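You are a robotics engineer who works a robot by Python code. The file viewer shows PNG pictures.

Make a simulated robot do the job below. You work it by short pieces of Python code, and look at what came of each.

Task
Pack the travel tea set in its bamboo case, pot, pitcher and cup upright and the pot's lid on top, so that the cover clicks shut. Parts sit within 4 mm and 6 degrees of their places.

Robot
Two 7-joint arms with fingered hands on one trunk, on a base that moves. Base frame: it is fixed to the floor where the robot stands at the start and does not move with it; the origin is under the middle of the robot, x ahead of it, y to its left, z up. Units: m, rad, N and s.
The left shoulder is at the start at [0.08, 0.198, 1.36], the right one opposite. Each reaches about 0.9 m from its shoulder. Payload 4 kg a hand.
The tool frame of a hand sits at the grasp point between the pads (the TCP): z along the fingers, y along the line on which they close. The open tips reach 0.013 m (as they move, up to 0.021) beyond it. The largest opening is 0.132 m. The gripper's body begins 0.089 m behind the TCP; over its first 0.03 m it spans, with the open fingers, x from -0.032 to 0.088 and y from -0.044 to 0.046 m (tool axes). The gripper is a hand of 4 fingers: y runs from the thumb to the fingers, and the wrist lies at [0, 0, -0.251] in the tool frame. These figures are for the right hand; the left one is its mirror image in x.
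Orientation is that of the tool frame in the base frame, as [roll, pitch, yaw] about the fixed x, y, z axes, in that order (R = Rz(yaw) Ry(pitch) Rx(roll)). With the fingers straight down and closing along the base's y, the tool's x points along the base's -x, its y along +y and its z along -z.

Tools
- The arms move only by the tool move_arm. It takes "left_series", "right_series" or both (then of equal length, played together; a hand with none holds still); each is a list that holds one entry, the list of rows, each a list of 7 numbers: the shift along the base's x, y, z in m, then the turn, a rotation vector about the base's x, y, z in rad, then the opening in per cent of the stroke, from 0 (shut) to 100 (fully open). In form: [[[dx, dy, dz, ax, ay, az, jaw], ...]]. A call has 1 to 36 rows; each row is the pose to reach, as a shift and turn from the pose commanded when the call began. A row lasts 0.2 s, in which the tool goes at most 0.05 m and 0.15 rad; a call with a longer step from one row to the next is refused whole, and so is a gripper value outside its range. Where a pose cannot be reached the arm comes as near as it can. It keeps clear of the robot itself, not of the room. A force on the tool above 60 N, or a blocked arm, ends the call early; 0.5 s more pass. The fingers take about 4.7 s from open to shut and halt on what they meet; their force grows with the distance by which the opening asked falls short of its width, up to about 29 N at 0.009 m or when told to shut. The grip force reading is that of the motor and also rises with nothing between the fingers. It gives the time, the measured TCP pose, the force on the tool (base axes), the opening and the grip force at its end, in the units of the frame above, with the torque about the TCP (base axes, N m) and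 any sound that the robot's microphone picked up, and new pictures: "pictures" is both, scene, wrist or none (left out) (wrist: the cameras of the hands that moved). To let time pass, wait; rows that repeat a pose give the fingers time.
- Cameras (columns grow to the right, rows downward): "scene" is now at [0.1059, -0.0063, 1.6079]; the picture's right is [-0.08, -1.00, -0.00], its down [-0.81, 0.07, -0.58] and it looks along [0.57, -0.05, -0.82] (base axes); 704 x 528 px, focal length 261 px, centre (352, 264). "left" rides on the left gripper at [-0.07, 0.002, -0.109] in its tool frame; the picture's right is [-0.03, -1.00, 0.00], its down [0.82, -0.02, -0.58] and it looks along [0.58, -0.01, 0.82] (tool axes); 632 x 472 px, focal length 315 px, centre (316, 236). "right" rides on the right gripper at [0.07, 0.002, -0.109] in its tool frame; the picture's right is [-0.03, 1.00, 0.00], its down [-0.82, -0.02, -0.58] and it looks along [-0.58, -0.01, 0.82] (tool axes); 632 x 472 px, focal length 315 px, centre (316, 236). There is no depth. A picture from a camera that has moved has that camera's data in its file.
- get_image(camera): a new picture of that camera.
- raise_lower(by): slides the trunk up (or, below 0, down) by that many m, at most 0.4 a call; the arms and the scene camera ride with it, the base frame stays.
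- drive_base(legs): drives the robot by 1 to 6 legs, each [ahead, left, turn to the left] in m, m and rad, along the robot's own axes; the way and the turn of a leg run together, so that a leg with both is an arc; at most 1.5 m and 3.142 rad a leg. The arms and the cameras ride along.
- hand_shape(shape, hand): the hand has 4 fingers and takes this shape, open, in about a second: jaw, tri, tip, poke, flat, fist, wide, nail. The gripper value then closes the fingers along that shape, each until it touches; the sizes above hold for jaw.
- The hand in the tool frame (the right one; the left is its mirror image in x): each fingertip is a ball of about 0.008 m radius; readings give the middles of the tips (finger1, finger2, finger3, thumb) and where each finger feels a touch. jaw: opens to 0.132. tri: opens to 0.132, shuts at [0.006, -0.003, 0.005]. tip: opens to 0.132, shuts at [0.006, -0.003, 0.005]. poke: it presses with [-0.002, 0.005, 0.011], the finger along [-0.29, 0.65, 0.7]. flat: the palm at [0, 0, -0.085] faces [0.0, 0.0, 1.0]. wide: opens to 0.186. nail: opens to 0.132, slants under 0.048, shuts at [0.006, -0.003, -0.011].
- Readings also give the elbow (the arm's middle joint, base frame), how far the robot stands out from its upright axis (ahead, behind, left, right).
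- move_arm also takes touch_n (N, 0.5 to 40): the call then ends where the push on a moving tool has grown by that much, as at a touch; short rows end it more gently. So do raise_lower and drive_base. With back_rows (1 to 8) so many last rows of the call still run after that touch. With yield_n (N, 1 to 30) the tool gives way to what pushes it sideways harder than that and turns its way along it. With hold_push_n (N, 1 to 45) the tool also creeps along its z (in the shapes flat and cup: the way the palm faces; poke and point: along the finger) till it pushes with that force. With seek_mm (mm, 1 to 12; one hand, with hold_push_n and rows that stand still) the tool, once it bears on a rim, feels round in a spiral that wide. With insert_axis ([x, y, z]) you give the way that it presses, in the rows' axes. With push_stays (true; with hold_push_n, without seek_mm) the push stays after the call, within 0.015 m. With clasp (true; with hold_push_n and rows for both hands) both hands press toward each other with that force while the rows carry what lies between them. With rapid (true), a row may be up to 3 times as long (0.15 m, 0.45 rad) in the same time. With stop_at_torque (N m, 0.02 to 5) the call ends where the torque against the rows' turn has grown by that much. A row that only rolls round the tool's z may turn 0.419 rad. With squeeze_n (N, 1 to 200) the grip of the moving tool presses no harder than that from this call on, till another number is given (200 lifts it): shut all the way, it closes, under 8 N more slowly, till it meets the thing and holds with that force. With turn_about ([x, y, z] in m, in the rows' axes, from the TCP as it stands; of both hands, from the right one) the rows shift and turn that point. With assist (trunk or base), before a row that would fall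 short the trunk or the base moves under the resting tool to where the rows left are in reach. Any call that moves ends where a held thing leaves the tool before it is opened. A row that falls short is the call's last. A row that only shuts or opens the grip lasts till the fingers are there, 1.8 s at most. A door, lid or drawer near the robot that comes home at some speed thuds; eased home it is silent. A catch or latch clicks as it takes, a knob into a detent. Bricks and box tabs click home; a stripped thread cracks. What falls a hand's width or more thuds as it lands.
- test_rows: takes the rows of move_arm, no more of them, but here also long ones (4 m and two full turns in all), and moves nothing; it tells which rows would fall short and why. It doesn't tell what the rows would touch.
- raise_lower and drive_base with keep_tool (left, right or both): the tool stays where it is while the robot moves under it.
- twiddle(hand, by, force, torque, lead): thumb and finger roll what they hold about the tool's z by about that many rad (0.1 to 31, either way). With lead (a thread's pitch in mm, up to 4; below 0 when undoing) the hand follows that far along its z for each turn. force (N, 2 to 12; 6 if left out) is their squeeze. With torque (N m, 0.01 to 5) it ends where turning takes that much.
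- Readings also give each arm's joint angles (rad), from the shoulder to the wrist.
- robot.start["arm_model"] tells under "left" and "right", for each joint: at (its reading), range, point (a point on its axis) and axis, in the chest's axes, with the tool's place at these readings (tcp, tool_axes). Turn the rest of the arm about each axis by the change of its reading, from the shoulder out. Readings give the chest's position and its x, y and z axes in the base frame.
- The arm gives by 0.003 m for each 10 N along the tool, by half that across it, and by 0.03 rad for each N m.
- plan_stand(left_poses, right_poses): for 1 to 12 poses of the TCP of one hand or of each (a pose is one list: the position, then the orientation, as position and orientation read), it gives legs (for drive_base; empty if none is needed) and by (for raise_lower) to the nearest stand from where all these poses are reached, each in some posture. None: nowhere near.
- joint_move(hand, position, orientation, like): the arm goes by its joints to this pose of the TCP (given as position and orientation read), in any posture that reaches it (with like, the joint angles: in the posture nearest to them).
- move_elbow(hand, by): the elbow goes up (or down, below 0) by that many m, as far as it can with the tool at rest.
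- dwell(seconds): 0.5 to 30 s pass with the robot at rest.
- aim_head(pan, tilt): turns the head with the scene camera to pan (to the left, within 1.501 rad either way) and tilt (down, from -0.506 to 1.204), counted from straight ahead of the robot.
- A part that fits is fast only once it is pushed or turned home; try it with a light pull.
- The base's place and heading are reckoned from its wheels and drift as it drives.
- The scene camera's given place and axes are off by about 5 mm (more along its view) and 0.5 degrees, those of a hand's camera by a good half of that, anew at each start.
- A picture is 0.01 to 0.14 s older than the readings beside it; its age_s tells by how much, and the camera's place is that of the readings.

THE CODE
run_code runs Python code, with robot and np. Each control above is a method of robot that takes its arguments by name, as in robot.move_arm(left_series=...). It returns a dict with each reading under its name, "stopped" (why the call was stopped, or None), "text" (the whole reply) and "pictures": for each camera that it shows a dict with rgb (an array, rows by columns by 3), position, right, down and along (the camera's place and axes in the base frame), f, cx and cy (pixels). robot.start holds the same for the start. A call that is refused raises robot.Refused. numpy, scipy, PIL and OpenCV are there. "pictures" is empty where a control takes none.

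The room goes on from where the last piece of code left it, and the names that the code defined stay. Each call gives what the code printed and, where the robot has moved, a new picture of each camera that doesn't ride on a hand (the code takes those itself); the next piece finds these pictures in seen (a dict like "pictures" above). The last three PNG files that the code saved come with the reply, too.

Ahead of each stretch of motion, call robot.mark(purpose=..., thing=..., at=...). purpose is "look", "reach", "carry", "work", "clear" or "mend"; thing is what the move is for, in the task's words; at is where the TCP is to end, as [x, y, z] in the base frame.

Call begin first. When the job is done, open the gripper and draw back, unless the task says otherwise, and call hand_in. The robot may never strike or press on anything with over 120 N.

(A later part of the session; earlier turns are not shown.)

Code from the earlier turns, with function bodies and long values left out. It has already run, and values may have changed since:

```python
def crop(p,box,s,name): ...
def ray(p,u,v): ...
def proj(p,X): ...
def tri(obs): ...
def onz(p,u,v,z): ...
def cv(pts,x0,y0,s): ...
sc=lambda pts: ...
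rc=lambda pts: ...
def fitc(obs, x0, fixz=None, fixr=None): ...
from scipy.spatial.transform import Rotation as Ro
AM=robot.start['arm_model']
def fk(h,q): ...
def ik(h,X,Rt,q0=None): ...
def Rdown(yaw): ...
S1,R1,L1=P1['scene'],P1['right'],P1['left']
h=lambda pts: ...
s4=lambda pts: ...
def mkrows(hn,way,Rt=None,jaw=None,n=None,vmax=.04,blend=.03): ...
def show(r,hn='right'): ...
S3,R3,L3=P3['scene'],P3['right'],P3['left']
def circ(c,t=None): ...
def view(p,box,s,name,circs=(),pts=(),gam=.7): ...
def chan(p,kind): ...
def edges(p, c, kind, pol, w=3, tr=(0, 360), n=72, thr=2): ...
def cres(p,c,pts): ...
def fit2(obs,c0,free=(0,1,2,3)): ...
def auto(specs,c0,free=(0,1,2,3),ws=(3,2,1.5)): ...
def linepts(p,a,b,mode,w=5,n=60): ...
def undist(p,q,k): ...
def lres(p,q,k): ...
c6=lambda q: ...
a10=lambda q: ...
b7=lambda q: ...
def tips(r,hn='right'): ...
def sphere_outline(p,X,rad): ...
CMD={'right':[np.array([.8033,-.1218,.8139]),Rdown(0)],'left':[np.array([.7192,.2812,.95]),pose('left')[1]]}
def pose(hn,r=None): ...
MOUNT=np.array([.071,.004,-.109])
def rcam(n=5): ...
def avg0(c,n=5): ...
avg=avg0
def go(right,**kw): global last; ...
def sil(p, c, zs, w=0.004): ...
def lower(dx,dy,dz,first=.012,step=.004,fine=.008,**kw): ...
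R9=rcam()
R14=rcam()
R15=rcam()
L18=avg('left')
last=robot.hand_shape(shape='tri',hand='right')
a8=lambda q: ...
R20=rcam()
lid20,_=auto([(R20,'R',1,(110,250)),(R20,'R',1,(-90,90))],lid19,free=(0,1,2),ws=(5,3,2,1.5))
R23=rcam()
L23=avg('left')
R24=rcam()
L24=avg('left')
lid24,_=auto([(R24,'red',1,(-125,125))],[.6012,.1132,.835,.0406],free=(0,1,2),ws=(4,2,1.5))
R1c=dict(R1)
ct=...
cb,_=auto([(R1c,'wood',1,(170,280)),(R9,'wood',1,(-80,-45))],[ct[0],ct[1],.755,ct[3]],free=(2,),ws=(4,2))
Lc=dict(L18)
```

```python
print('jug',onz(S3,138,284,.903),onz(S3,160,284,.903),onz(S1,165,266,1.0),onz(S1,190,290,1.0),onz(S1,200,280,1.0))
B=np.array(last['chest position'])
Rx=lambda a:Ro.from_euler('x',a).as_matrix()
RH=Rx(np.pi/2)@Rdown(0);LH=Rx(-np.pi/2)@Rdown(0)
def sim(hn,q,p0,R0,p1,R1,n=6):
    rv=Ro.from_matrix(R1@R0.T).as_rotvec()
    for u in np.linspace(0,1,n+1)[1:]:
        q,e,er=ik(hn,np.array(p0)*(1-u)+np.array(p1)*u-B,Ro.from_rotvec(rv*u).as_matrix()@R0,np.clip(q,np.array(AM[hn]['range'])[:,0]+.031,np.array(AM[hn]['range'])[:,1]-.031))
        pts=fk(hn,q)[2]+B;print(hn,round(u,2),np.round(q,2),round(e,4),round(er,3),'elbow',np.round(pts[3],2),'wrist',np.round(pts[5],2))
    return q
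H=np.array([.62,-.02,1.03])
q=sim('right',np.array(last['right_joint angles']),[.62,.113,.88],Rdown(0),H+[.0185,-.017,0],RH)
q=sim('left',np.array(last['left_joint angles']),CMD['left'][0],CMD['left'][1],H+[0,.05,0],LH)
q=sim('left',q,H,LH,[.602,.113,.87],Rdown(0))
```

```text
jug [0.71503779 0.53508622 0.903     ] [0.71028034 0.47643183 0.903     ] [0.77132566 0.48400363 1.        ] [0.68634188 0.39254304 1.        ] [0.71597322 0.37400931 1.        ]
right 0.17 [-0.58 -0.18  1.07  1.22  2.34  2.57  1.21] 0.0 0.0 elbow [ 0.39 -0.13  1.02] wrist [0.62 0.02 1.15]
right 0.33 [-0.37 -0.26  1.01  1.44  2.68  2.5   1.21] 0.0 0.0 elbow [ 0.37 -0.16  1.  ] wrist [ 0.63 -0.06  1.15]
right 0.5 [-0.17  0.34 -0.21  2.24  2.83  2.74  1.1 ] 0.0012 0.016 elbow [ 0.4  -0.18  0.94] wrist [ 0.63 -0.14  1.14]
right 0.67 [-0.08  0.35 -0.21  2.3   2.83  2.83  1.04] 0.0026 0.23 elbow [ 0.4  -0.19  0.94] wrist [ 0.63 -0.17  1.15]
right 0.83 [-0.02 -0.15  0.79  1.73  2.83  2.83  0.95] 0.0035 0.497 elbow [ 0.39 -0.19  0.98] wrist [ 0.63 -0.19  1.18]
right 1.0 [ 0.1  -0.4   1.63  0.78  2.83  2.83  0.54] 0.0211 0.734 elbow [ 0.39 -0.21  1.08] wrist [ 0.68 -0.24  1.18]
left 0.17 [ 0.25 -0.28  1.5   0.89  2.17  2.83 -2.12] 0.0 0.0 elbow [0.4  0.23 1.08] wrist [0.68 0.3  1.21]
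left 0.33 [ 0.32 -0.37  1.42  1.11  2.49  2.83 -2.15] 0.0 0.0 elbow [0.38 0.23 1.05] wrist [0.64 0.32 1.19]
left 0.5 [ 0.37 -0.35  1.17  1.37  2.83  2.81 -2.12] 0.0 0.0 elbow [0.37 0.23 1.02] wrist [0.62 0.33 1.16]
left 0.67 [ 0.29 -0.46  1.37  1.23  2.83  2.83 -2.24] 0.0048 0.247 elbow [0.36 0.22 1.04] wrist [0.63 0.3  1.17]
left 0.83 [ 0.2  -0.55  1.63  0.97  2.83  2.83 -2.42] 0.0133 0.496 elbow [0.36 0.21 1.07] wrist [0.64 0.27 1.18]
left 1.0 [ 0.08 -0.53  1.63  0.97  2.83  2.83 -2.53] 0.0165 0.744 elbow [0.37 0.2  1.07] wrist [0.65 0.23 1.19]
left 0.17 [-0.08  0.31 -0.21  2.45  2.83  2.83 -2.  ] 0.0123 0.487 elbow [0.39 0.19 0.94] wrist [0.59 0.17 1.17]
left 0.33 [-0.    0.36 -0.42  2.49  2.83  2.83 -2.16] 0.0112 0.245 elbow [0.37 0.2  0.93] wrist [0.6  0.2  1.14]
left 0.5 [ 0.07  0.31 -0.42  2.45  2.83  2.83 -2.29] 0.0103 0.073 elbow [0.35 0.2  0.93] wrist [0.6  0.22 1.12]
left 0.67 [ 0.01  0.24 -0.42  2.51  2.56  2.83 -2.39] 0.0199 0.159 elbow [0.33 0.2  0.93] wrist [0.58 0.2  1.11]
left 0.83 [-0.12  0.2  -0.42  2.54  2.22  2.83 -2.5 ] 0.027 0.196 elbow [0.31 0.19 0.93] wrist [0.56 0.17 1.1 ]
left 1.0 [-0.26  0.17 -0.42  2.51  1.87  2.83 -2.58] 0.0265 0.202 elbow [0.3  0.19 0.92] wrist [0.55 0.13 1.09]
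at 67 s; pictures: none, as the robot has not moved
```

```python
import itertools
Ry=lambda a:Ro.from_euler('y',a).as_matrix()
rg=np.array(AM['left']['range'])
res=[]
for up,x,y,z,tl,pt in itertools.product([.10],[.6,.66,.72],[-.04,.03,.1],[1.13,1.17],[25,33,41],[0]):
    Bn=B+[0,0,up];H=np.array([x,y,z])
    Lh=Ry(np.radians(pt))@Rx(-np.radians(tl))@Rdown(0);Rh=Ry(np.radians(pt))@Rx(-np.radians(tl+180))@Rdown(0)
    ql,e1,r1=ik('left',H-Lh@[0,0,.005]-Bn,Lh,np.array([0,-.1,1.4,.7,2.4,2.7,-2.4]))
    ql2,e3,r3=ik('left',H-Lh@[0,0,.045]-Bn,Lh,np.array([0,-.1,1.4,.7,2.4,2.7,-2.4]))
    qr,e2,r2=ik('right',H-Rh@[.0185,0,.017]-Bn,Rh,np.array([0,0,.5,.6,-1.3,2.3,1.]))
    m=min((np.minimum(q-rg[:,0],rg[:,1]-q)).min() for q in (ql,qr,ql2))
    pr=fk('right',qr)[2]+Bn;pl=fk('left',ql)[2]+Bn
    res.append((round(e1+e2+e3+.2*(r1+r2+r3),4),-round(m,2),up,x,y,z,tl,np.round(ql,2).tolist(),np.round(qr,2).tolist(),np.round(pr[5],2).tolist(),np.round(pr[3],2).tolist()))
res.sort()
for r_ in res[:30]: print(r_)
```

```text
(np.float64(0.0), np.float64(-0.07), 0.1, 0.72, -0.04, 1.13, 33, [-0.22, 0.05, 1.29, 0.86, 2.67, 2.63, -2.12], [-0.02, 0.66, -0.13, 0.46, -1.88, 2.78, -0.02], [0.74, -0.19, 0.9], [0.5, -0.19, 1.1])
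(np.float64(0.0), np.float64(-0.03), 0.1, 0.6, -0.04, 1.13, 41, [-0.22, -0.45, 1.35, 1.45, 2.78, 2.7, -2.03], [0.06, -0.2, 0.51, 0.97, -1.59, 2.3, 0.58], [0.62, -0.22, 0.93], [0.34, -0.2, 1.05])
(np.float64(0.0), np.float64(-0.03), 0.1, 0.66, -0.04, 1.13, 41, [-0.18, -0.22, 1.3, 1.21, 2.83, 2.63, -2.04], [0.05, 0.06, 0.4, 0.78, -1.62, 2.34, 0.52], [0.68, -0.22, 0.93], [0.4, -0.2, 1.06])
(np.float64(0.0), np.float64(-0.03), 0.1, 0.72, -0.04, 1.13, 41, [-0.16, 0.11, 1.01, 1.15, 2.83, 2.64, -2.07], [0.04, 0.44, 0.12, 0.57, -1.74, 2.48, 0.34], [0.74, -0.22, 0.93], [0.48, -0.2, 1.09])
(np.float64(0.0), np.float64(-0.03), 0.1, 0.72, -0.04, 1.17, 33, [-0.22, 0.12, 1.36, 0.79, 2.57, 2.77, -2.2], [-0.02, 0.34, 0.27, 0.6, -1.49, 2.37, 0.46], [0.74, -0.19, 0.94], [0.47, -0.19, 1.09])
(np.float64(0.0), np.float64(-0.03), 0.1, 0.72, -0.04, 1.17, 41, [-0.16, 0.08, 1.28, 0.92, 2.83, 2.64, -2.07], [0.04, 0.25, 0.39, 0.65, -1.56, 2.27, 0.59], [0.74, -0.22, 0.97], [0.46, -0.2, 1.09])
(np.float64(0.0), np.float64(-0.03), 0.1, 0.72, 0.03, 1.13, 41, [-0.0, -0.05, 1.34, 0.88, 2.81, 2.69, -2.29], [-0.11, 0.45, 0.15, 0.52, -1.6, 2.33, 0.33], [0.74, -0.15, 0.93], [0.48, -0.17, 1.09])
(np.float64(0.0029), np.float64(-0.03), 0.1, 0.72, 0.03, 1.13, 33, [-0.07, -0.04, 1.43, 0.79, 2.58, 2.78, -2.38], [-0.17, 0.79, -0.21, 0.33, -1.81, 2.73, -0.13], [0.74, -0.12, 0.91], [0.52, -0.15, 1.12])
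(np.float64(0.003), np.float64(-0.03), 0.1, 0.66, -0.04, 1.17, 41, [-0.18, -0.18, 1.41, 1.12, 2.74, 2.76, -2.1], [0.05, -0.06, 0.58, 0.85, -1.5, 2.19, 0.7], [0.68, -0.22, 0.97], [0.39, -0.2, 1.07])
(np.float64(0.0036), np.float64(-0.03), 0.1, 0.66, -0.04, 1.13, 33, [-0.26, -0.22, 1.43, 1.07, 2.57, 2.75, -2.15], [-0.03, 0.15, 0.29, 0.73, -1.55, 2.43, 0.38], [0.68, -0.19, 0.9], [0.41, -0.19, 1.06])
(np.float64(0.0046), np.float64(-0.03), 0.1, 0.72, 0.03, 1.17, 41, [-0.0, 0.01, 1.41, 0.81, 2.71, 2.83, -2.36], [-0.11, 0.26, 0.41, 0.61, -1.46, 2.13, 0.56], [0.74, -0.15, 0.97], [0.46, -0.18, 1.09])
(np.float64(0.005), np.float64(-0.03), 0.1, 0.72, -0.04, 1.17, 25, [-0.29, 0.16, 1.47, 0.6, 2.35, 2.83, -2.29], [-0.1, 0.46, 0.12, 0.55, -1.45, 2.5, 0.3], [0.74, -0.15, 0.93], [0.48, -0.18, 1.09])
(np.float64(0.0122), np.float64(-0.03), 0.1, 0.72, 0.1, 1.13, 41, [0.16, -0.08, 1.49, 0.68, 2.69, 2.83, -2.59], [-0.26, 0.59, 0.04, 0.43, -1.52, 2.25, 0.24], [0.74, -0.08, 0.93], [0.5, -0.14, 1.11])
(np.float64(0.0136), np.float64(-0.03), 0.1, 0.72, -0.04, 1.13, 25, [-0.29, 0.09, 1.36, 0.74, 2.43, 2.73, -2.21], [-0.09, 0.69, -0.21, 0.47, -1.78, 2.83, -0.07], [0.73, -0.16, 0.89], [0.5, -0.18, 1.1])
(np.float64(0.0148), np.float64(-0.03), 0.1, 0.66, 0.03, 1.13, 41, [-0.0, -0.34, 1.47, 1.09, 2.72, 2.82, -2.36], [-0.13, 0.06, 0.44, 0.72, -1.48, 2.18, 0.49], [0.68, -0.15, 0.93], [0.41, -0.18, 1.06])
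(np.float64(0.0189), np.float64(-0.03), 0.1, 0.6, -0.04, 1.17, 41, [-0.22, -0.45, 1.52, 1.34, 2.68, 2.83, -2.1], [0.06, -0.31, 0.66, 1.04, -1.48, 2.17, 0.74], [0.62, -0.22, 0.97], [0.33, -0.2, 1.06])
(np.float64(0.0202), np.float64(-0.03), 0.1, 0.6, -0.04, 1.13, 33, [-0.3, -0.48, 1.52, 1.29, 2.5, 2.83, -2.16], [-0.03, -0.14, 0.44, 0.91, -1.48, 2.36, 0.46], [0.62, -0.19, 0.9], [0.35, -0.19, 1.05])
(np.float64(0.0234), np.float64(-0.03), 0.1, 0.72, 0.03, 1.17, 33, [-0.07, 0.01, 1.59, 0.6, 2.53, 2.83, -2.42], [-0.18, 0.38, 0.26, 0.54, -1.4, 2.26, 0.4], [0.74, -0.12, 0.94], [0.47, -0.16, 1.09])
(np.float64(0.0249), np.float64(-0.03), 0.1, 0.66, -0.04, 1.13, 25, [-0.33, -0.21, 1.58, 0.88, 2.35, 2.82, -2.23], [-0.11, 0.26, 0.15, 0.68, -1.51, 2.57, 0.22], [0.68, -0.15, 0.89], [0.43, -0.18, 1.06])
(np.float64(0.027), np.float64(-0.03), 0.1, 0.66, -0.04, 1.17, 33, [-0.26, -0.2, 1.6, 0.9, 2.51, 2.83, -2.21], [-0.03, -0.01, 0.51, 0.79, -1.4, 2.25, 0.59], [0.68, -0.19, 0.94], [0.4, -0.19, 1.06])
(np.float64(0.031), np.float64(-0.03), 0.1, 0.6, 0.03, 1.13, 41, [-0.0, -0.67, 1.63, 1.28, 2.71, 2.83, -2.36], [-0.15, -0.21, 0.57, 0.91, -1.43, 2.11, 0.54], [0.62, -0.15, 0.93], [0.34, -0.19, 1.05])
(np.float64(0.0357), np.float64(-0.03), 0.1, 0.72, 0.03, 1.13, 25, [-0.14, -0.02, 1.54, 0.64, 2.39, 2.81, -2.42], [-0.24, 0.77, -0.21, 0.33, -1.72, 2.78, -0.17], [0.72, -0.09, 0.9], [0.51, -0.14, 1.12])
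(np.float64(0.0369), np.float64(-0.03), 0.1, 0.66, 0.03, 1.13, 33, [-0.08, -0.37, 1.63, 0.96, 2.54, 2.83, -2.39], [-0.2, 0.18, 0.31, 0.66, -1.43, 2.3, 0.33], [0.68, -0.12, 0.9], [0.42, -0.17, 1.07])
(np.float64(0.0408), np.float64(-0.03), 0.1, 0.72, 0.1, 1.13, 33, [0.09, -0.08, 1.61, 0.57, 2.53, 2.83, -2.61], [-0.32, 0.8, -0.21, 0.33, -1.56, 2.47, -0.01], [0.73, -0.05, 0.91], [0.52, -0.12, 1.13])
(np.float64(0.0411), np.float64(-0.03), 0.1, 0.72, 0.1, 1.17, 41, [0.16, -0.04, 1.63, 0.53, 2.71, 2.83, -2.56], [-0.26, 0.34, 0.37, 0.53, -1.37, 2.03, 0.48], [0.74, -0.08, 0.97], [0.47, -0.15, 1.1])
(np.float64(0.0427), np.float64(-0.03), 0.1, 0.66, 0.03, 1.17, 41, [0.0, -0.34, 1.63, 0.98, 2.73, 2.83, -2.34], [-0.13, -0.06, 0.61, 0.8, -1.39, 2.03, 0.65], [0.68, -0.15, 0.97], [0.39, -0.18, 1.07])
(np.float64(0.0502), np.float64(-0.03), 0.1, 0.72, 0.03, 1.17, 25, [-0.13, 0.05, 1.63, 0.51, 2.38, 2.83, -2.43], [-0.24, 0.58, 0.02, 0.47, -1.42, 2.48, 0.17], [0.74, -0.08, 0.93], [0.49, -0.14, 1.1])
(np.float64(0.0557), np.float64(-0.03), 0.1, 0.6, -0.04, 1.13, 25, [-0.39, -0.5, 1.63, 1.19, 2.35, 2.83, -2.17], [-0.13, -0.06, 0.36, 0.85, -1.39, 2.44, 0.34], [0.62, -0.15, 0.89], [0.36, -0.19, 1.04])
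(np.float64(0.0594), np.float64(-0.03), 0.1, 0.6, -0.04, 1.17, 33, [-0.3, -0.49, 1.63, 1.25, 2.53, 2.83, -2.12], [-0.03, -0.27, 0.62, 0.97, -1.36, 2.2, 0.63], [0.62, -0.19, 0.94], [0.33, -0.2, 1.05])
(np.float64(0.0644), np.float64(-0.03), 0.1, 0.66, 0.1, 1.13, 41, [0.19, -0.44, 1.63, 0.95, 2.73, 2.83, -2.56], [-0.3, 0.13, 0.43, 0.64, -1.37, 2.05, 0.42], [0.68, -0.08, 0.93], [0.42, -0.16, 1.07])
at 67 s; pictures: none, as the robot has not moved
```

```python
from scipy.optimize import minimize
def hand_sol(ql0,qr0,up=.12):
    Bn=B+[0,0,up]
    def un(x): return np.r_[x[:6],0],np.r_[x[6:12],0]
    def eq(x):
        ql,qr=un(x);pl,Rl,_=fk('left',ql);pr,Rr_,_=fk('right',qr)
        return np.r_[10*(pl+Rl@[0,0,.02]-pr-Rr_@[0,0,.017]),Rl[:,:2].T@Rr_[:,2]]
    def ine(x):
        ql,qr=un(x);m=x[12];_,Rl,pl=fk('left',ql);p,Rr_,pr=fk('right',qr)
        return np.r_[x[:6]-rg[:6,0]-m,rg[:6,1]-x[:6]-m,x[6:12]-rg[:6,0]-m,rg[:6,1]-x[6:12]-m,pr[5,2]+Bn[2]-.96,.80-(p+Bn)[0],(p+Bn)[0]-.58,-Rl[:,2]@Rr_[:,2],(p+Bn)[1]+.2]
    s=minimize(lambda x:-x[12],np.r_[ql0[:6],qr0[:6],0],constraints=[{'type':'eq','fun':eq},{'type':'ineq','fun':ine}],method='SLSQP')
    ql,qr=un(s.x);p,Rl,pl=fk('left',ql);_,_,pr=fk('right',qr)
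    print(s.success,'margin',s.x[12].round(2),'H',(p+Bn+Rl@[0,0,.02]).round(3),'zl',Rl[:,2].round(3),ql.round(2),qr.round(2),'Rwrist',(pr[5]+Bn).round(2),'Lwrist',(pl[5]+Bn).round(2))
hand_sol(np.array([-0.22, 0.05, 1.29, 0.86, 2.67, 2.63]),np.array([0.04, 0.25, 0.39, 0.65, -1.56, 2.27]))
hand_sol(np.array([0.1, -0.2, .9, 1.0, 2.2, -1.9]),np.array([0.1, -0.2, .9, 1.0, 2.2, -1.9]),up=0)
# joint-linear swing into the other wrist branch
H=np.array([.66,-.02,1.05])
for hn,p0,R0,p1,R1_ in [('right',[.62,.05,.92],Rdown(0),H+[.0185,-.017,0],RH),('left',CMD['left'][0],CMD['left'][1],H+[0,.06,0],LH)]:
    qa,_,_=ik(hn,np.array(p0)-B,R0,np.clip(last[hn+'_joint angles'],-2.8,2.8))
    for q7 in (-2,0,2):
        qb,e,er=ik(hn,p1-B,R1_,np.array([.1,-.2,.9,1,2.2,-1.9,q7]));print(hn,qa.round(2),qb.round(2),round(e,4),round(er,3))
    print(np.array([fk(hn,qa+(qb-qa)*u)[0]+B for u in np.linspace(0,1,9)]).round(2).tolist())
```

```text
True margin 0.51 H [ 0.579 -0.186  1.797] zl [ 0.566 -0.801 -0.194] [-0.87  1.53  1.15  0.54  2.35  2.35  0.  ] [ 0.43  1.65  0.38  0.56 -1.42  2.35  0.  ] Rwrist [ 0.73 -0.4   1.74] Lwrist [0.43 0.03 1.85]
True margin 0.58 H [0.798 0.019 0.948] zl [ 0.116 -0.992  0.046] [ 0.18  0.28  0.54  0.62  2.28 -2.02  0.  ] [ 0.09  0.67  0.13  0.62  2.28 -2.21  0.  ] Rwrist [ 0.83 -0.25  0.96] Lwrist [0.77 0.29 0.93]
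right [-0.63 -0.25  1.43  0.85  1.95  2.75  1.01] [ 0.23 -0.34  1.25  0.85  2.42 -2.25 -0.57] 0.0 0.0
right [-0.63 -0.25  1.43  0.85  1.95  2.75  1.01] [ 0.23 -0.2   0.91  1.17  2.44 -2.24 -0.46] 0.0 0.0
right [-0.63 -0.25  1.43  0.85  1.95  2.75  1.01] [ 0.23 -0.1   0.68  1.35  2.45 -2.23 -0.4 ] 0.0 0.0
[[0.62, 0.05, 0.92], [0.75, -0.04, 0.93], [0.86, -0.09, 0.99], [0.93, -0.12, 1.09], [0.94, -0.11, 1.17], [0.89, -0.07, 1.23], [0.82, -0.04, 1.22], [0.74, -0.02, 1.16], [0.68, -0.04, 1.05]]
left [ 0.18 -0.1   1.43  0.72  1.87  2.83 -2.08] [ 0.26  0.41 -0.21  1.98  2.68 -2.54 -2.97] 0.0207 0.207
left [ 0.18 -0.1   1.43  0.72  1.87  2.83 -2.08] [ 0.24 -0.51  1.54  0.63  2.42 -2.28  2.49] 0.0 0.0
left [ 0.18 -0.1   1.43  0.72  1.87  2.83 -2.08] [ 0.24 -0.36  1.11  1.07  2.45 -2.27  2.66] 0.0 0.0
[[0.72, 0.28, 0.95], [0.75, 0.39, 0.96], [0.82, 0.46, 1.02], [0.88, 0.46, 1.1], [0.92, 0.39, 1.18], [0.91, 0.27, 1.22], [0.85, 0.16, 1.22], [0.75, 0.07, 1.16], [0.66, 0.04, 1.05]]
at 67 s; pictures: none, as the robot has not moved
```

```python
def hand_sol(ql0,qr0,up,zmax,xmax,ymin):
    Bn=B+[0,0,up]
    def un(x): return np.r_[x[:6],0],np.r_[x[6:12],0]
    def eq(x):
        ql,qr=un(x);pl,Rl,_=fk('left',ql);pr,Rr_,_=fk('right',qr)
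        return np.r_[10*(pl+Rl@[0,0,.02]-pr-Rr_@[0,0,.017]),Rl[:,:2].T@Rr_[:,2]]
    def ine(x):
        ql,qr=un(x);m=x[12];_,Rl,pl=fk('left',ql);p,Rr_,pr=fk('right',qr)
        return np.r_[x[:6]-rg[:6,0]-m,rg[:6,1]-x[:6]-m,x[6:12]-rg[:6,0]-m,rg[:6,1]-x[6:12]-m,pr[5,2]+Bn[2]-.94,xmax-(p+Bn)[0],(p+Bn)[0]-.58,-Rl[:,2]@Rr_[:,2],(p+Bn)[1]-ymin,zmax-(p+Bn)[2]]
    s=minimize(lambda x:-x[12],np.r_[ql0[:6],qr0[:6],0],constraints=[{'type':'eq','fun':eq},{'type':'ineq','fun':ine}],method='SLSQP')
    ql,qr=un(s.x);p,Rl,pl=fk('left',ql);_,_,pr=fk('right',qr)
    print(s.success,'margin',s.x[12].round(2),'H',(p+Bn+Rl@[0,0,.02]).round(3),'zl',Rl[:,2].round(3),ql.round(2),qr.round(2),'Rwrist',(pr[5]+Bn).round(2),'Lwrist',(pl[5]+Bn).round(2))
for up,zmax,xmax,ymin in [(.1,1.16,.74,-.1),(.1,1.2,.74,-.15),(0,1.13,.72,-.12),(0,1.17,.72,-.12),(0,1.17,.72,-.2),(0,1.25,.72,-.12)]:
    hand_sol(np.array([-0.22, 0.05, 1.29, 0.86, 2.67, 2.63]),np.array([0.04, 0.25, 0.39, 0.65, -1.56, 2.27]),up,zmax,xmax,ymin)
```

```text
True margin 0.28 H [ 0.739 -0.092  1.175] zl [ 0.045 -0.481 -0.875] [-0.35  0.27  1.38  0.59  2.58  2.58  0.  ] [ 0.05  0.6  -0.18  0.77 -1.6   2.58  0.  ] Rwrist [ 0.75 -0.22  0.94] Lwrist [0.73 0.04 1.41]
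True margin 0.34 H [ 0.74  -0.143  1.194] zl [ 0.029 -0.41  -0.912] [-0.48  0.5   1.32  0.37  2.52  2.52  0.  ] [ 0.12  0.54 -0.12  0.83 -1.45  2.52  0.  ] Rwrist [ 0.75 -0.25  0.95] Lwrist [ 0.73 -0.03  1.44]
True margin 0.33 H [ 0.572 -0.048  1.14 ] zl [ 0.488 -0.633 -0.601] [-0.45 -0.58  1.33  2.1   2.53  2.53  0.  ] [ 0.05  0.3  -0.12  1.63 -1.72  2.53  0.  ] Rwrist [ 0.7  -0.22  0.98] Lwrist [0.44 0.12 1.3 ]
True margin 0.36 H [ 0.571 -0.068  1.179] zl [ 0.529 -0.676 -0.513] [-0.53 -0.47  1.3   2.12  2.5   2.5   0.  ] [ 0.12  0.36 -0.09  1.72 -1.69  2.5   0.  ] Rwrist [ 0.71 -0.25  1.04] Lwrist [0.43 0.12 1.32]
True margin 0.35 H [ 0.716 -0.191  1.184] zl [ 0.239 -0.551 -0.8  ] [-0.58  0.44  1.31  0.77  2.51  2.51  0.  ] [ 0.28  0.61 -0.1   1.09 -1.51  2.51  0.  ] Rwrist [ 0.78 -0.34  0.97] Lwrist [ 0.65 -0.04  1.4 ]
True margin 0.41 H [ 0.57  -0.107  1.256] zl [ 0.571 -0.749 -0.338] [-0.66 -0.21  1.25  2.1   2.45  2.45  0.  ] [ 0.25  0.55 -0.04  1.79 -1.61  2.45  0.  ] Rwrist [ 0.72 -0.31  1.17] Lwrist [0.42 0.1  1.35]
at 67 s; pictures: none, as the robot has not moved
```

```python
Rz=lambda a:Ro.from_euler('z',a).as_matrix()
H=np.array([.63,-.10,1.16]);YAW=np.radians(31);TILT=np.radians(47)
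LH=Rz(YAW)@Rx(-TILT)@Rdown(0);RH=Rz(YAW)@Rx(-TILT-np.pi)@Rdown(0)
LIDT=np.array([.0185,0,.017])
def trap(n,a):
    v=np.minimum(1,np.minimum((np.arange(n)+1)/(a+1),(n-np.arange(n))/(a+1)));return np.cumsum(v)/v.sum()
def torows(hn,poses,jaw,p0=None,R0=None):
    if p0 is None: p0,R0=pose(hn)
    rows=[];prev=np.zeros(3)
    for p,R in poses:
        rv=Ro.from_matrix(R@R0.T).as_rotvec();a=np.linalg.norm(rv)
        if a>1e-6:
            alt=rv/a*(a-2*np.pi)
            if np.linalg.norm(alt-prev)<np.linalg.norm(rv-prev): rv=alt
        prev=rv;rows.append([float(x) for x in np.r_[p-p0,rv,jaw]])
    A=np.vstack([np.zeros(7),rows]);print(hn,'max step',np.linalg.norm(np.diff(A[:,:3],axis=0),axis=1).max().round(4),np.linalg.norm(np.diff(A[:,3:6],axis=0),axis=1).max().round(4))
    return rows
def flip_plan(p0,n=36):
    w0=p0+[0,0,.251];w1=H-RH@LIDT-RH@[0,0,.251];PR=[];PL=[]
    for u in trap(n,5):
        R=Rz(YAW*u)@Rx(-(np.pi+TILT)*u)@Rdown(0)
        w=w0+(w1-w0)*np.array([1-(1-u)**1.5,u,u**1.5]);PR.append((w+R@[0,0,.251],R))
    pl0,Rl0=pose('left');pl1=H-LH@[0,0,.045];rv=Ro.from_matrix(LH@Rl0.T).as_rotvec()
    wl0=pl0-Rl0@[0,0,.251];wl1=pl1-LH@[0,0,.251]
    for k in range(1,n+1):
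        t=np.clip((k-14)/(n-14),0,1);u=3*t*t-2*t**3
        R=Ro.from_rotvec(rv*(1-(1-u)**1.6)).as_matrix()@Rl0;PL.append((wl0+(wl1-wl0)*u+R@[0,0,.251],R))
    return PR,PL
PR,PL=flip_plan(np.array([.62,.113,.885]))
qr=np.array(last['right_joint angles']);ql=np.clip(last['left_joint angles'],-2.82,2.82)
for i in range(0,36):
    qr,e,er=ik('right',PR[i][0]-B,PR[i][1],qr);ql,e2,er2=ik('left',PL[i][0]-B,PL[i][1],ql)
    if i%3==2: print(i,PR[i][0].round(2),qr.round(2),round(e+.2*er,4),(fk('right',qr)[2][3]+B).round(2),'|',PL[i][0].round(2),ql.round(2),round(e2+.2*er2,4))
print(robot.test_rows(right_series=[torows('right',PR,42)],left_series=[torows('left',PL,70)])['text'])
```

```text
2 [0.63 0.07 0.89] [-0.72 -0.08  1.25  0.76  1.89  2.7   1.08] 0.0 [ 0.4  -0.09  1.06] | [0.72 0.28 0.95] [ 0.18 -0.1   1.43  0.72  1.87  2.83 -2.08] 0.0
5 [ 0.65 -0.04  0.9 ] [-0.64 -0.19  1.55  0.43  1.56  2.72  0.85] 0.0 [ 0.4  -0.11  1.1 ] | [0.72 0.28 0.95] [ 0.18 -0.1   1.43  0.72  1.87  2.83 -2.08] 0.0
8 [ 0.68 -0.15  0.95] [-0.56 -0.23  1.63  0.35  1.17  2.7   0.6 ] 0.0 [ 0.4  -0.13  1.1 ] | [0.72 0.28 0.95] [ 0.18 -0.1   1.43  0.72  1.87  2.83 -2.08] 0.0
11 [ 0.71 -0.23  1.02] [-0.47 -0.26  1.62  0.36  0.95  2.45  0.59] 0.0 [ 0.4  -0.14  1.1 ] | [0.72 0.28 0.95] [ 0.18 -0.1   1.43  0.72  1.87  2.83 -2.08] 0.0
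14 [ 0.74 -0.28  1.1 ] [-0.38 -0.27  1.59  0.38  0.78  2.14  0.7 ] 0.0 [ 0.4  -0.15  1.09] | [0.72 0.28 0.95] [ 0.18 -0.11  1.44  0.73  1.87  2.83 -2.08] 0.0
17 [ 0.76 -0.29  1.18] [-0.29 -0.26  1.55  0.38  0.56  1.88  0.88] 0.0 [ 0.41 -0.16  1.09] | [0.72 0.24 0.97] [ 0.15 -0.17  1.48  0.81  1.97  2.83 -2.05] 0.0
20 [ 0.77 -0.28  1.24] [-0.2  -0.23  1.49  0.38  0.24  1.74  1.08] 0.0 [ 0.41 -0.17  1.08] | [0.72 0.18 1.  ] [ 0.09 -0.27  1.51  0.99  2.14  2.83 -1.97] 0.0
23 [ 0.76 -0.23  1.28] [-0.12 -0.19  1.4   0.39 -0.15  1.74  1.26] 0.0 [ 0.42 -0.18  1.07] | [0.7  0.1  1.05] [-0.01 -0.32  1.48  1.24  2.31  2.83 -1.84] 0.0
26 [ 0.74 -0.18  1.28] [-0.04 -0.13  1.26  0.46 -0.59  1.89  1.36] 0.0 [ 0.43 -0.19  1.06] | [0.68 0.03 1.1 ] [-0.14 -0.29  1.42  1.46  2.42  2.83 -1.69] 0.0
29 [ 0.7  -0.14  1.24] [ 0.04 -0.05  1.05  0.58 -1.08  2.16  1.32] 0.0 [ 0.44 -0.2   1.03] | [ 0.65 -0.03  1.15] [-0.28 -0.23  1.4   1.58  2.43  2.83 -1.55] 0.0
32 [ 0.67 -0.11  1.18] [ 0.11  0.06  0.77  0.78 -1.56  2.49  1.13] 0.0 [ 0.44 -0.21  1.01] | [ 0.62 -0.06  1.18] [-0.4  -0.22  1.45  1.59  2.38  2.83 -1.48] 0.0
35 [ 0.65 -0.1   1.15] [ 0.13  0.12  0.61  0.9  -1.79  2.66  1.  ] 0.0 [ 0.44 -0.22  0.99] | [ 0.61 -0.07  1.19] [-0.45 -0.23  1.5   1.57  2.34  2.83 -1.46] 0.0
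right max step 0.0436 0.1422
left max step 0.0322 0.074
every row is in reach
left fingertips at the last pose, as now bent (base frame): [[0.604, -0.023, 1.133], [0.573, -0.041, 1.133], [0.625, -0.128, 1.241], [0.656, -0.109, 1.241]]
right fingertips at the last pose, as now bent (base frame): [[0.646, -0.128, 1.179], [0.677, -0.109, 1.179], [0.652, -0.067, 1.127], [0.62, -0.086, 1.127]]
at 67 s; pictures: scene
```

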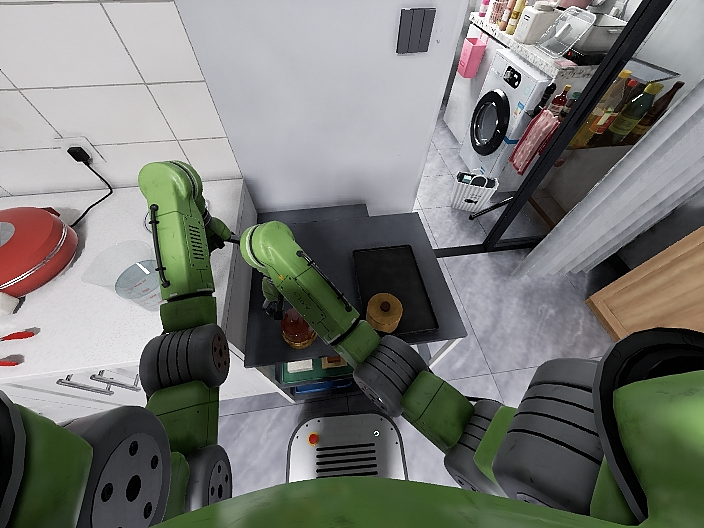

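```python
BACK=.065
def flip_plan(p0,n=36):
    w0=p0+[0,0,.251];w1=H-RH@LIDT-RH@[0,0,.251];PR=[];PL=[]
    for u in trap(n,5):
        R=Rz(YAW*u)@Rx(-(np.pi+TILT)*u)@Rdown(0)
        w=w0+(w1-w0)*np.array([1-(1-u)**1.5,1-(1-u)**1.15,u**1.3]);PR.append((w+R@[0,0,.251],R))
    pl0,Rl0=pose('left');pl1=H-LH@[0,0,BACK];rv=Ro.from_matrix(LH@Rl0.T).as_rotvec()
    wl0=pl0-Rl0@[0,0,.251];wl1=pl1-LH@[0,0,.251]
    for k in range(1,n+1):
        t=np.clip((k-17)/(n-17),0,1);u=3*t*t-2*t**3
        R=Ro.from_rotvec(rv*(1-(1-u)**1.6)).as_matrix()@Rl0;PL.append((wl0+(wl1-wl0)*u+R@[0,0,.251],R))
    return PR,PL
PR,PL=flip_plan(np.array([.62,.113,.89]))
tt=np.linspace(0,2*np.pi,24);lidp=np.stack([.0185+.041*np.cos(tt),.041*np.sin(tt),.026+0*tt],1)
lf=np.array([[sx*.018,sy*y,z] for sx in(-1,1) for sy in(-1,1) for y,z in[(.055,.005),(.074,.005),(.075,-.02),(.075,-.05)]])
print([round(float(np.linalg.norm((a[0]+lidp@a[1].T)[:,None]-(b[0]+lf@b[1].T)[None],axis=2).min()),3) for a,b in zip(PR,PL)][24:])
print('left low',[np.round((b[0]+lf@b[1].T)[np.argmin((lf@b[1].T)[:,2])][1:],3).tolist() for b in PL[17:24]])
A=PR[1::2]+[PR[-1]]*3;Bq=PL[1::2]+[(H-LH@[0,0,d],LH) for d in(.04,.02,.005)]
print(robot.test_rows(right_series=[torows('right',A,42)],left_series=[torows('left',Bq,70)])['text'])
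```

```text
[0.347, 0.292, 0.236, 0.181, 0.124, 0.07, 0.018, 0.024, 0.04, 0.047, 0.051, 0.054]
left low [[0.307, 0.946], [0.327, 0.948], [0.312, 0.951], [0.293, 0.957], [0.269, 0.965], [0.242, 0.975], [0.214, 0.989]]
right max step 0.0869 0.2764
left max step 0.0736 0.1683
every row is in reach
left fingertips at the last pose, as now bent (base frame): [[0.619, -0.048, 1.105], [0.588, -0.066, 1.106], [0.64, -0.153, 1.214], [0.671, -0.134, 1.214]]
right fingertips at the last pose, as now bent (base frame): [[0.646, -0.128, 1.179], [0.677, -0.109, 1.179], [0.652, -0.067, 1.127], [0.62, -0.086, 1.127]]
at 67 s; pictures: scene
```

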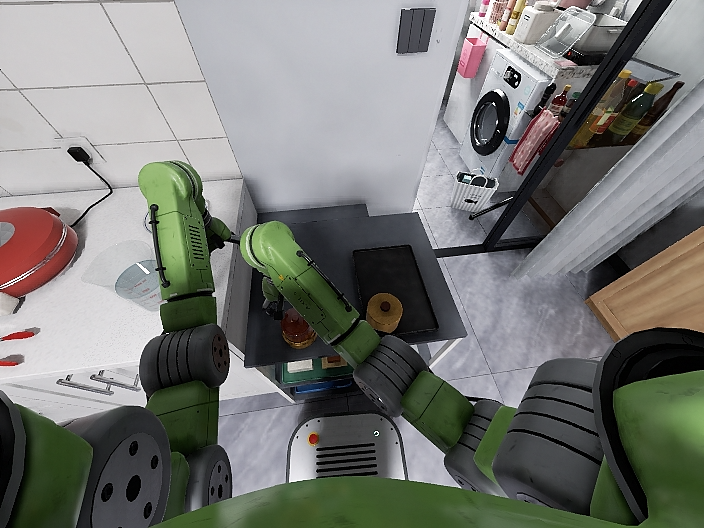

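```python
BACK=.10
PR,PL=flip_plan(np.array([.62,.113,.89]))
print([round(float(np.linalg.norm((a[0]+lidp@a[1].T)[:,None]-(b[0]+lf@b[1].T)[None],axis=2).min()),3) for a,b in zip(PR,PL)][24:])
t=robot.test_rows(right_series=[torows('right',PR,42)],left_series=[torows('left',PL,70)])['text'];print(t.splitlines()[0])
tgt=[.6202,.1134,.8526]
robot.mark(purpose='mend',thing="pot's lid",at=tgt)
go(mkrows('right',[tgt],Rdown(0),jaw=24,n=4))
R25=rcam()
lid25,_=auto([(R25,'red',1,(75,125)),(R25,'red',1,(235,285)),(R25,'R',1,(-40,40))],lid24,free=(0,1,2),ws=(4,2,1.5));print(lid25[:3]-R25['tcp'], 'earlier',lid20[:3]-R20['tcp'])
view(R25,(200,60,420,280),5,'a.png',[lid25,[lid25[0]+.0007,lid25[1]+.0003,lid25[2]+.0178,.01]])
```

```text
[0.35, 0.295, 0.24, 0.184, 0.128, 0.075, 0.042, 0.053, 0.071, 0.081, 0.085, 0.088]
right max step 0.0449 0.1422
left max step 0.0374 0.0857
left hand would fall short: row 30, 31, 32, 33, 34, 35, 36 (row 30: joint 3, 6 at its end (1 is at the shoulder); short by 0.012 m and 0.017 rad; the last pose is in reach with the trunk moved by 0.05 m; with assist the robot looks for a place from which the rows are in reach)
stopped None t 67.8 pos [0.6189, 0.1132, 0.8545] ori [-3.142, -0.001, 3.141] F [-0.2, 0.1, 0.3] M [0.02, -0.01, 0.01] w 0.031 g 0.0
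   right joints allow a turn about the tool's z of [1.92, -4.538]
  cmd [0.6202 0.1134 0.8526] | tail: head pan, tilt: [-0.08, 0.955]
[0.6011 0.1135 0.8364 0.0406] med 0.29 n 159
[-0.01913389  0.00010686 -0.01618619] earlier [-0.01867128 -0.00040762 -0.01676895]
at 68 s; pictures: scene, a.png
```

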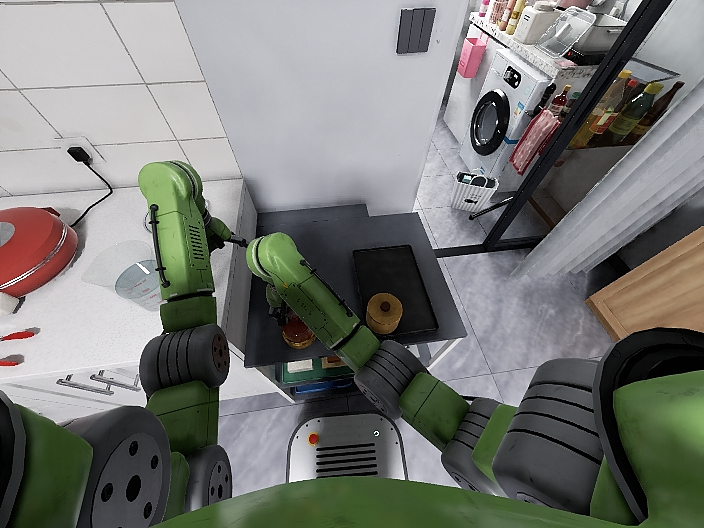

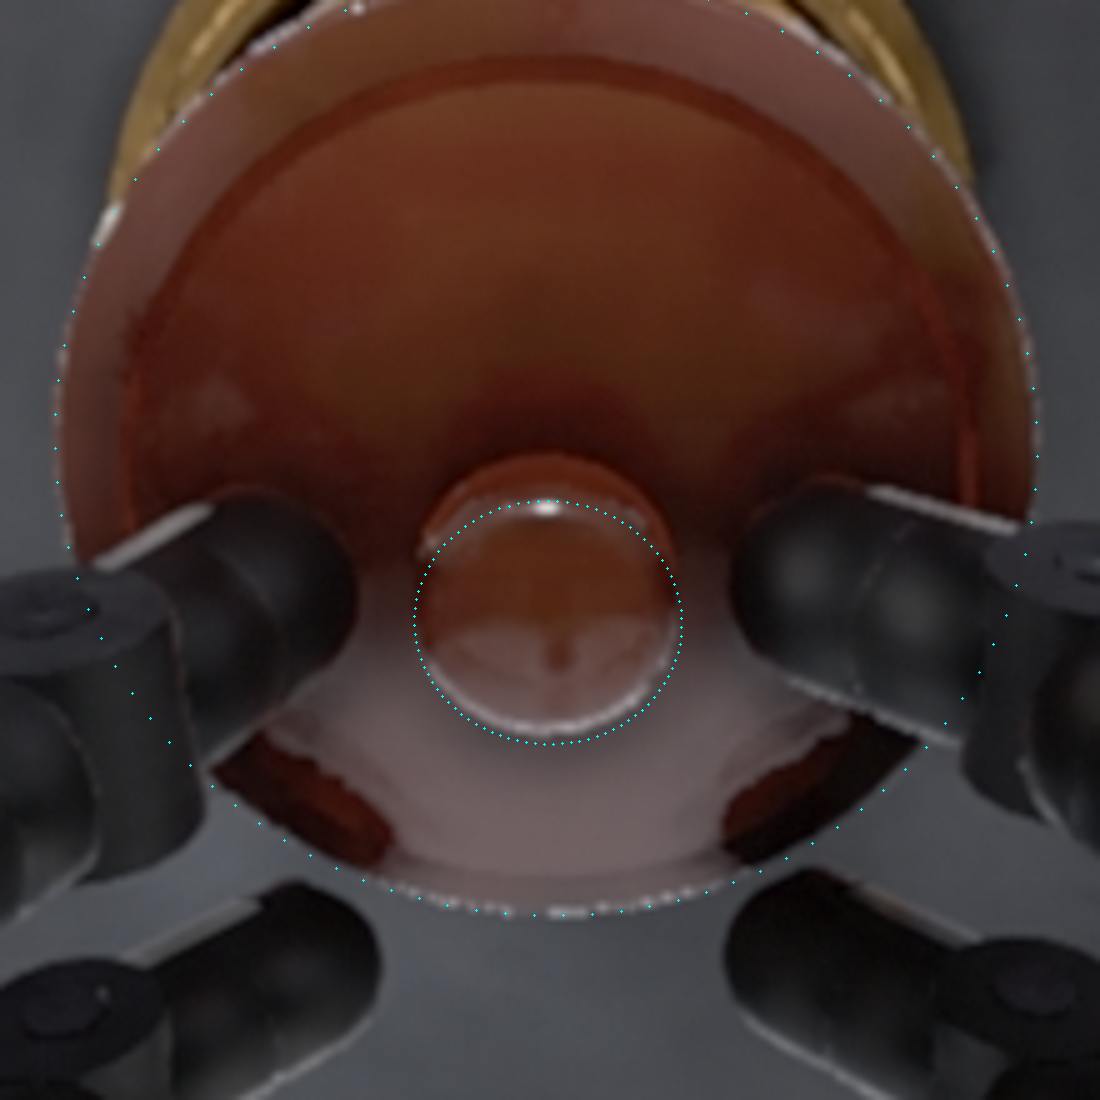

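```python
go([[0,0,0,0,0,0,0],[0,0,0,0,0,0,0]],squeeze_n=12)
robot.mark(purpose='mend',thing="pot's lid",at=[.6202,.1134,.89])
go([[0,0,z,0,0,0,0] for z in(.003,.010,.021,.032,.0374)]);print(last['right_fingertips'])
R26=rcam();L26=avg('left')
lid26,_=auto([(R26,'red',1,(75,125)),(R26,'red',1,(235,285)),(R26,'R',1,(-40,40))],lid25+[0,0,.037,0],free=(0,1,2),ws=(4,2,1.5));print(lid26[:3]-R26['tcp'])
view(R26,(200,10,420,280),4,'r.png',[lid26])
BACK=.06
def flip_plan(p0,n=36):
    w0=p0+[0,0,.251];w1=H-RH@LIDT-RH@[0,0,.251];PR=[];PL=[]
    for u in np.r_[trap(33,3),1,1,1]:
        R=Rz(YAW*u)@Rx(-(np.pi+TILT)*u)@Rdown(0)
        w=w0+(w1-w0)*np.array([1-(1-u)**1.5,1-(1-u)**1.15,u**1.3]);PR.append((w+R@[0,0,.251],R))
    pl0,Rl0=pose('left');pl1=H-LH@[0,0,BACK];rv=Ro.from_matrix(LH@Rl0.T).as_rotvec()
    wl0=pl0-Rl0@[0,0,.251];wl1=pl1-LH@[0,0,.251]
    for k in range(1,n+1):
        t=np.clip((k-19)/(n-19),0,1);u=3*t*t-2*t**3
        R=Ro.from_rotvec(rv*(1-(1-u)**1.6)).as_matrix()@Rl0;PL.append((wl0+(wl1-wl0)*u+R@[0,0,.251],R))
    return PR,PL
PR,PL=flip_plan(CMD['right'][0])
print([round(float(np.linalg.norm((a[0]+lidp@a[1].T)[:,None]-(b[0]+lf@b[1].T)[None],axis=2).min()),3) for a,b in zip(PR,PL)][24:])
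rr=torows('right',PR,0);ll=torows('left',PL,72)
print(robot.test_rows(right_series=[rr],left_series=[ll])['text'])
```

```text
stopped None t 69.9 pos [0.6192, 0.1131, 0.8544] ori [-3.142, -0.001, 3.141] F [1.0, -0.1, -0.8] M [-0.03, 0.0, 0.02] w 0.0117 g 8.7
   left_mean force [0.14, 0.09, 0.02]
   right_mean force [0.52, -0.01, 0.87]
   right_touch [[0.0187, 0.0099, 0.0049], None, None, [0.0188, -0.0097, 0.0047]]
   right joints allow a turn about the tool's z of [1.92, -4.538]
  cmd [0.6202 0.1134 0.8526] | tail: head pan, tilt: [-0.08, 0.955]
stopped None t 71.4 pos [0.6189, 0.1139, 0.8912] ori [-3.142, 0.001, 3.141] F [-0.3, 0.3, -1.2] M [0.02, -0.02, 0.02] w 0.0108 g 12.3
   right_touch [[0.0187, 0.0094, 0.0049], None, None, [0.0186, -0.0094, 0.0051]]
   right joints allow a turn about the tool's z of [1.92, -4.538]
  cmd [0.6202 0.1134 0.89  ] | tail: head pan, tilt: [-0.08, 0.955]
[[0.0179, 0.0153, 0.0051], [-0.0185, 0.0051, 0.0047], [-0.0174, -0.0054, 0.0043], [0.0195, -0.0151, 0.0042]]
[0.6002 0.1132 0.8736 0.0406] med 0.3 n 157
[-0.02001227 -0.00017561 -0.01637188]
[0.355, 0.291, 0.225, 0.16, 0.098, 0.04, 0.019, 0.032, 0.039, 0.043, 0.048, 0.049]
right max step 0.0471 0.1503
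left max step 0.0416 0.0958
every row is in reach
left fingertips at the last pose, as now bent (base frame): [[0.598, -0.013, 1.143], [0.567, -0.032, 1.143], [0.619, -0.118, 1.251], [0.65, -0.1, 1.251]]
right fingertips at the last pose, as now bent (base frame): [[0.639, -0.116, 1.164], [0.667, -0.091, 1.157], [0.663, -0.086, 1.148], [0.628, -0.099, 1.142]]
at 71 s; pictures: scene, r.png
```

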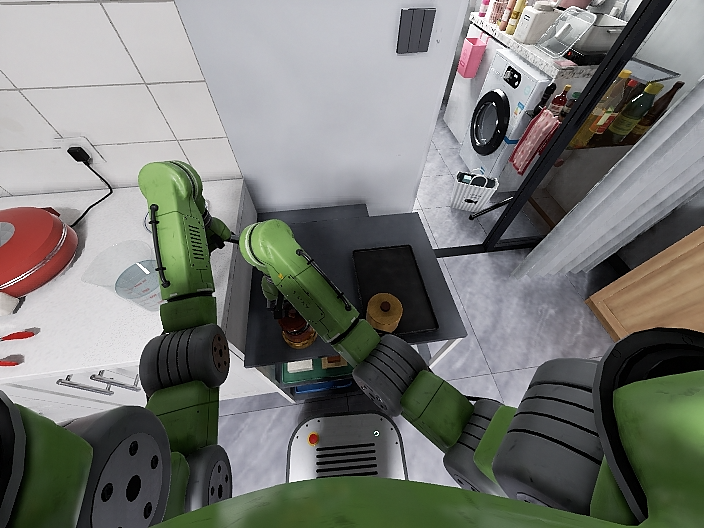

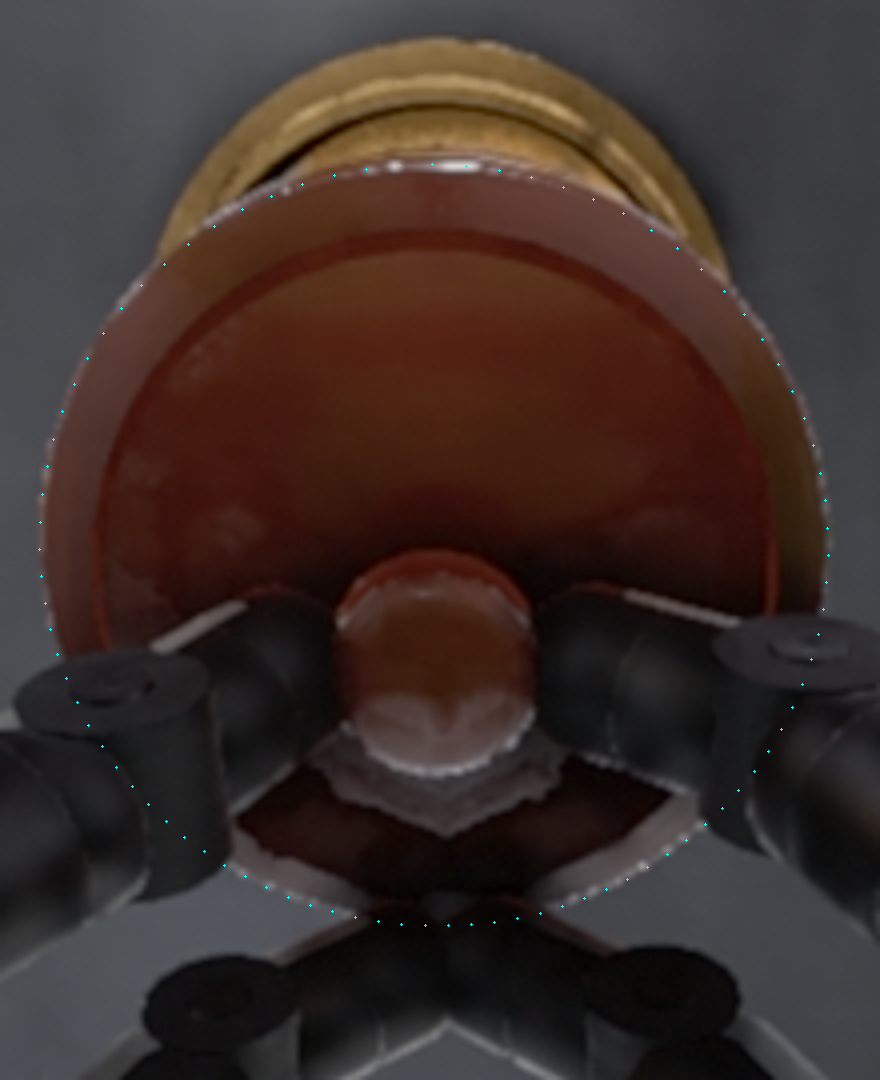

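```python
LIDT=np.array([.0193,0,.0165])
def flip_plan(p0,n=36,ex=2.5,ey=1.5,er=1.6,k0=17,ez=1):
    w0=p0+[0,0,.251];w1=H-RH@LIDT-RH@[0,0,.251];PR=[];PL=[]
    for u in np.r_[trap(35,4),1]:
        R=Rz(YAW*u)@Rx(-(np.pi+TILT)*u)@Rdown(0)
        w=w0+(w1-w0)*np.array([1-(1-u)**1.8,1-(1-u)**1.7,3*u*u-2*u**3]);PR.append((w+R@[0,0,.251],R))
    pl0,Rl0=pose('left');pl1=H-LH@[0,0,BACK];rv=Ro.from_matrix(LH@Rl0.T).as_rotvec()
    wl0=pl0-Rl0@[0,0,.251];wl1=pl1-LH@[0,0,.251]
    for k in range(1,n+1):
        t=np.clip((k-k0)/(n-k0),0,1);u=3*t*t-2*t**3
        R=Ro.from_rotvec(rv*(1-(1-u)**er)).as_matrix()@Rl0;PL.append((wl0+(wl1-wl0)*np.array([1-(1-u)**ex,u**ey,u**ez])+R@[0,0,.251],R))
    return PR,PL
BACK=.06
for kw in [dict(ex=1,ey=1),dict(ex=1.5,ey=1.3)]:
    PR,PL=flip_plan(CMD['right'][0],**kw)
    print(kw,[round(float(np.linalg.norm((a[0]+lidp@a[1].T)[:,None]-(b[0]+lf@b[1].T)[None],axis=2).min()),3) for a,b in zip(PR,PL)][24:])
    rr=torows('right',PR,0);ll=torows('left',PL,72)
    print(robot.test_rows(right_series=[rr],left_series=[ll])['text'].splitlines()[0])
print([(np.round(a[0][:2],2).tolist(),round(float((a[0]+lidp@a[1].T)[:,2].min()),3)) for a in PR[:12]])
print([np.round(b[0],2).tolist() for b in PL[16:28]])
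```

```text
{'ex': 1, 'ey': 1} [0.359, 0.3, 0.24, 0.179, 0.118, 0.061, 0.026, 0.036, 0.042, 0.044, 0.048, 0.048]
right max step 0.051 0.1438
left max step 0.0373 0.0857
every row is in reach
{'ex': 1.5, 'ey': 1.3} [0.376, 0.319, 0.257, 0.195, 0.133, 0.076, 0.038, 0.043, 0.049, 0.047, 0.048, 0.048]
right max step 0.051 0.1438
left max step 0.038 0.0857
every row is in reach
[([0.62, 0.1], 0.863), ([0.62, 0.08], 0.861), ([0.63, 0.05], 0.86), ([0.64, 0.01], 0.861), ([0.65, -0.04], 0.865), ([0.66, -0.09], 0.872), ([0.67, -0.13], 0.883), ([0.68, -0.17], 0.897), ([0.69, -0.21], 0.915), ([0.7, -0.25], 0.935), ([0.71, -0.28], 0.957), ([0.73, -0.3], 0.982)]
[[0.72, 0.28, 0.95], [0.72, 0.28, 0.95], [0.72, 0.27, 0.96], [0.71, 0.26, 0.96], [0.71, 0.24, 0.97], [0.7, 0.22, 0.98], [0.7, 0.2, 1.0], [0.69, 0.17, 1.02], [0.68, 0.14, 1.04], [0.67, 0.11, 1.06], [0.66, 0.08, 1.08], [0.65, 0.06, 1.11]]
at 71 s; pictures: scene
```

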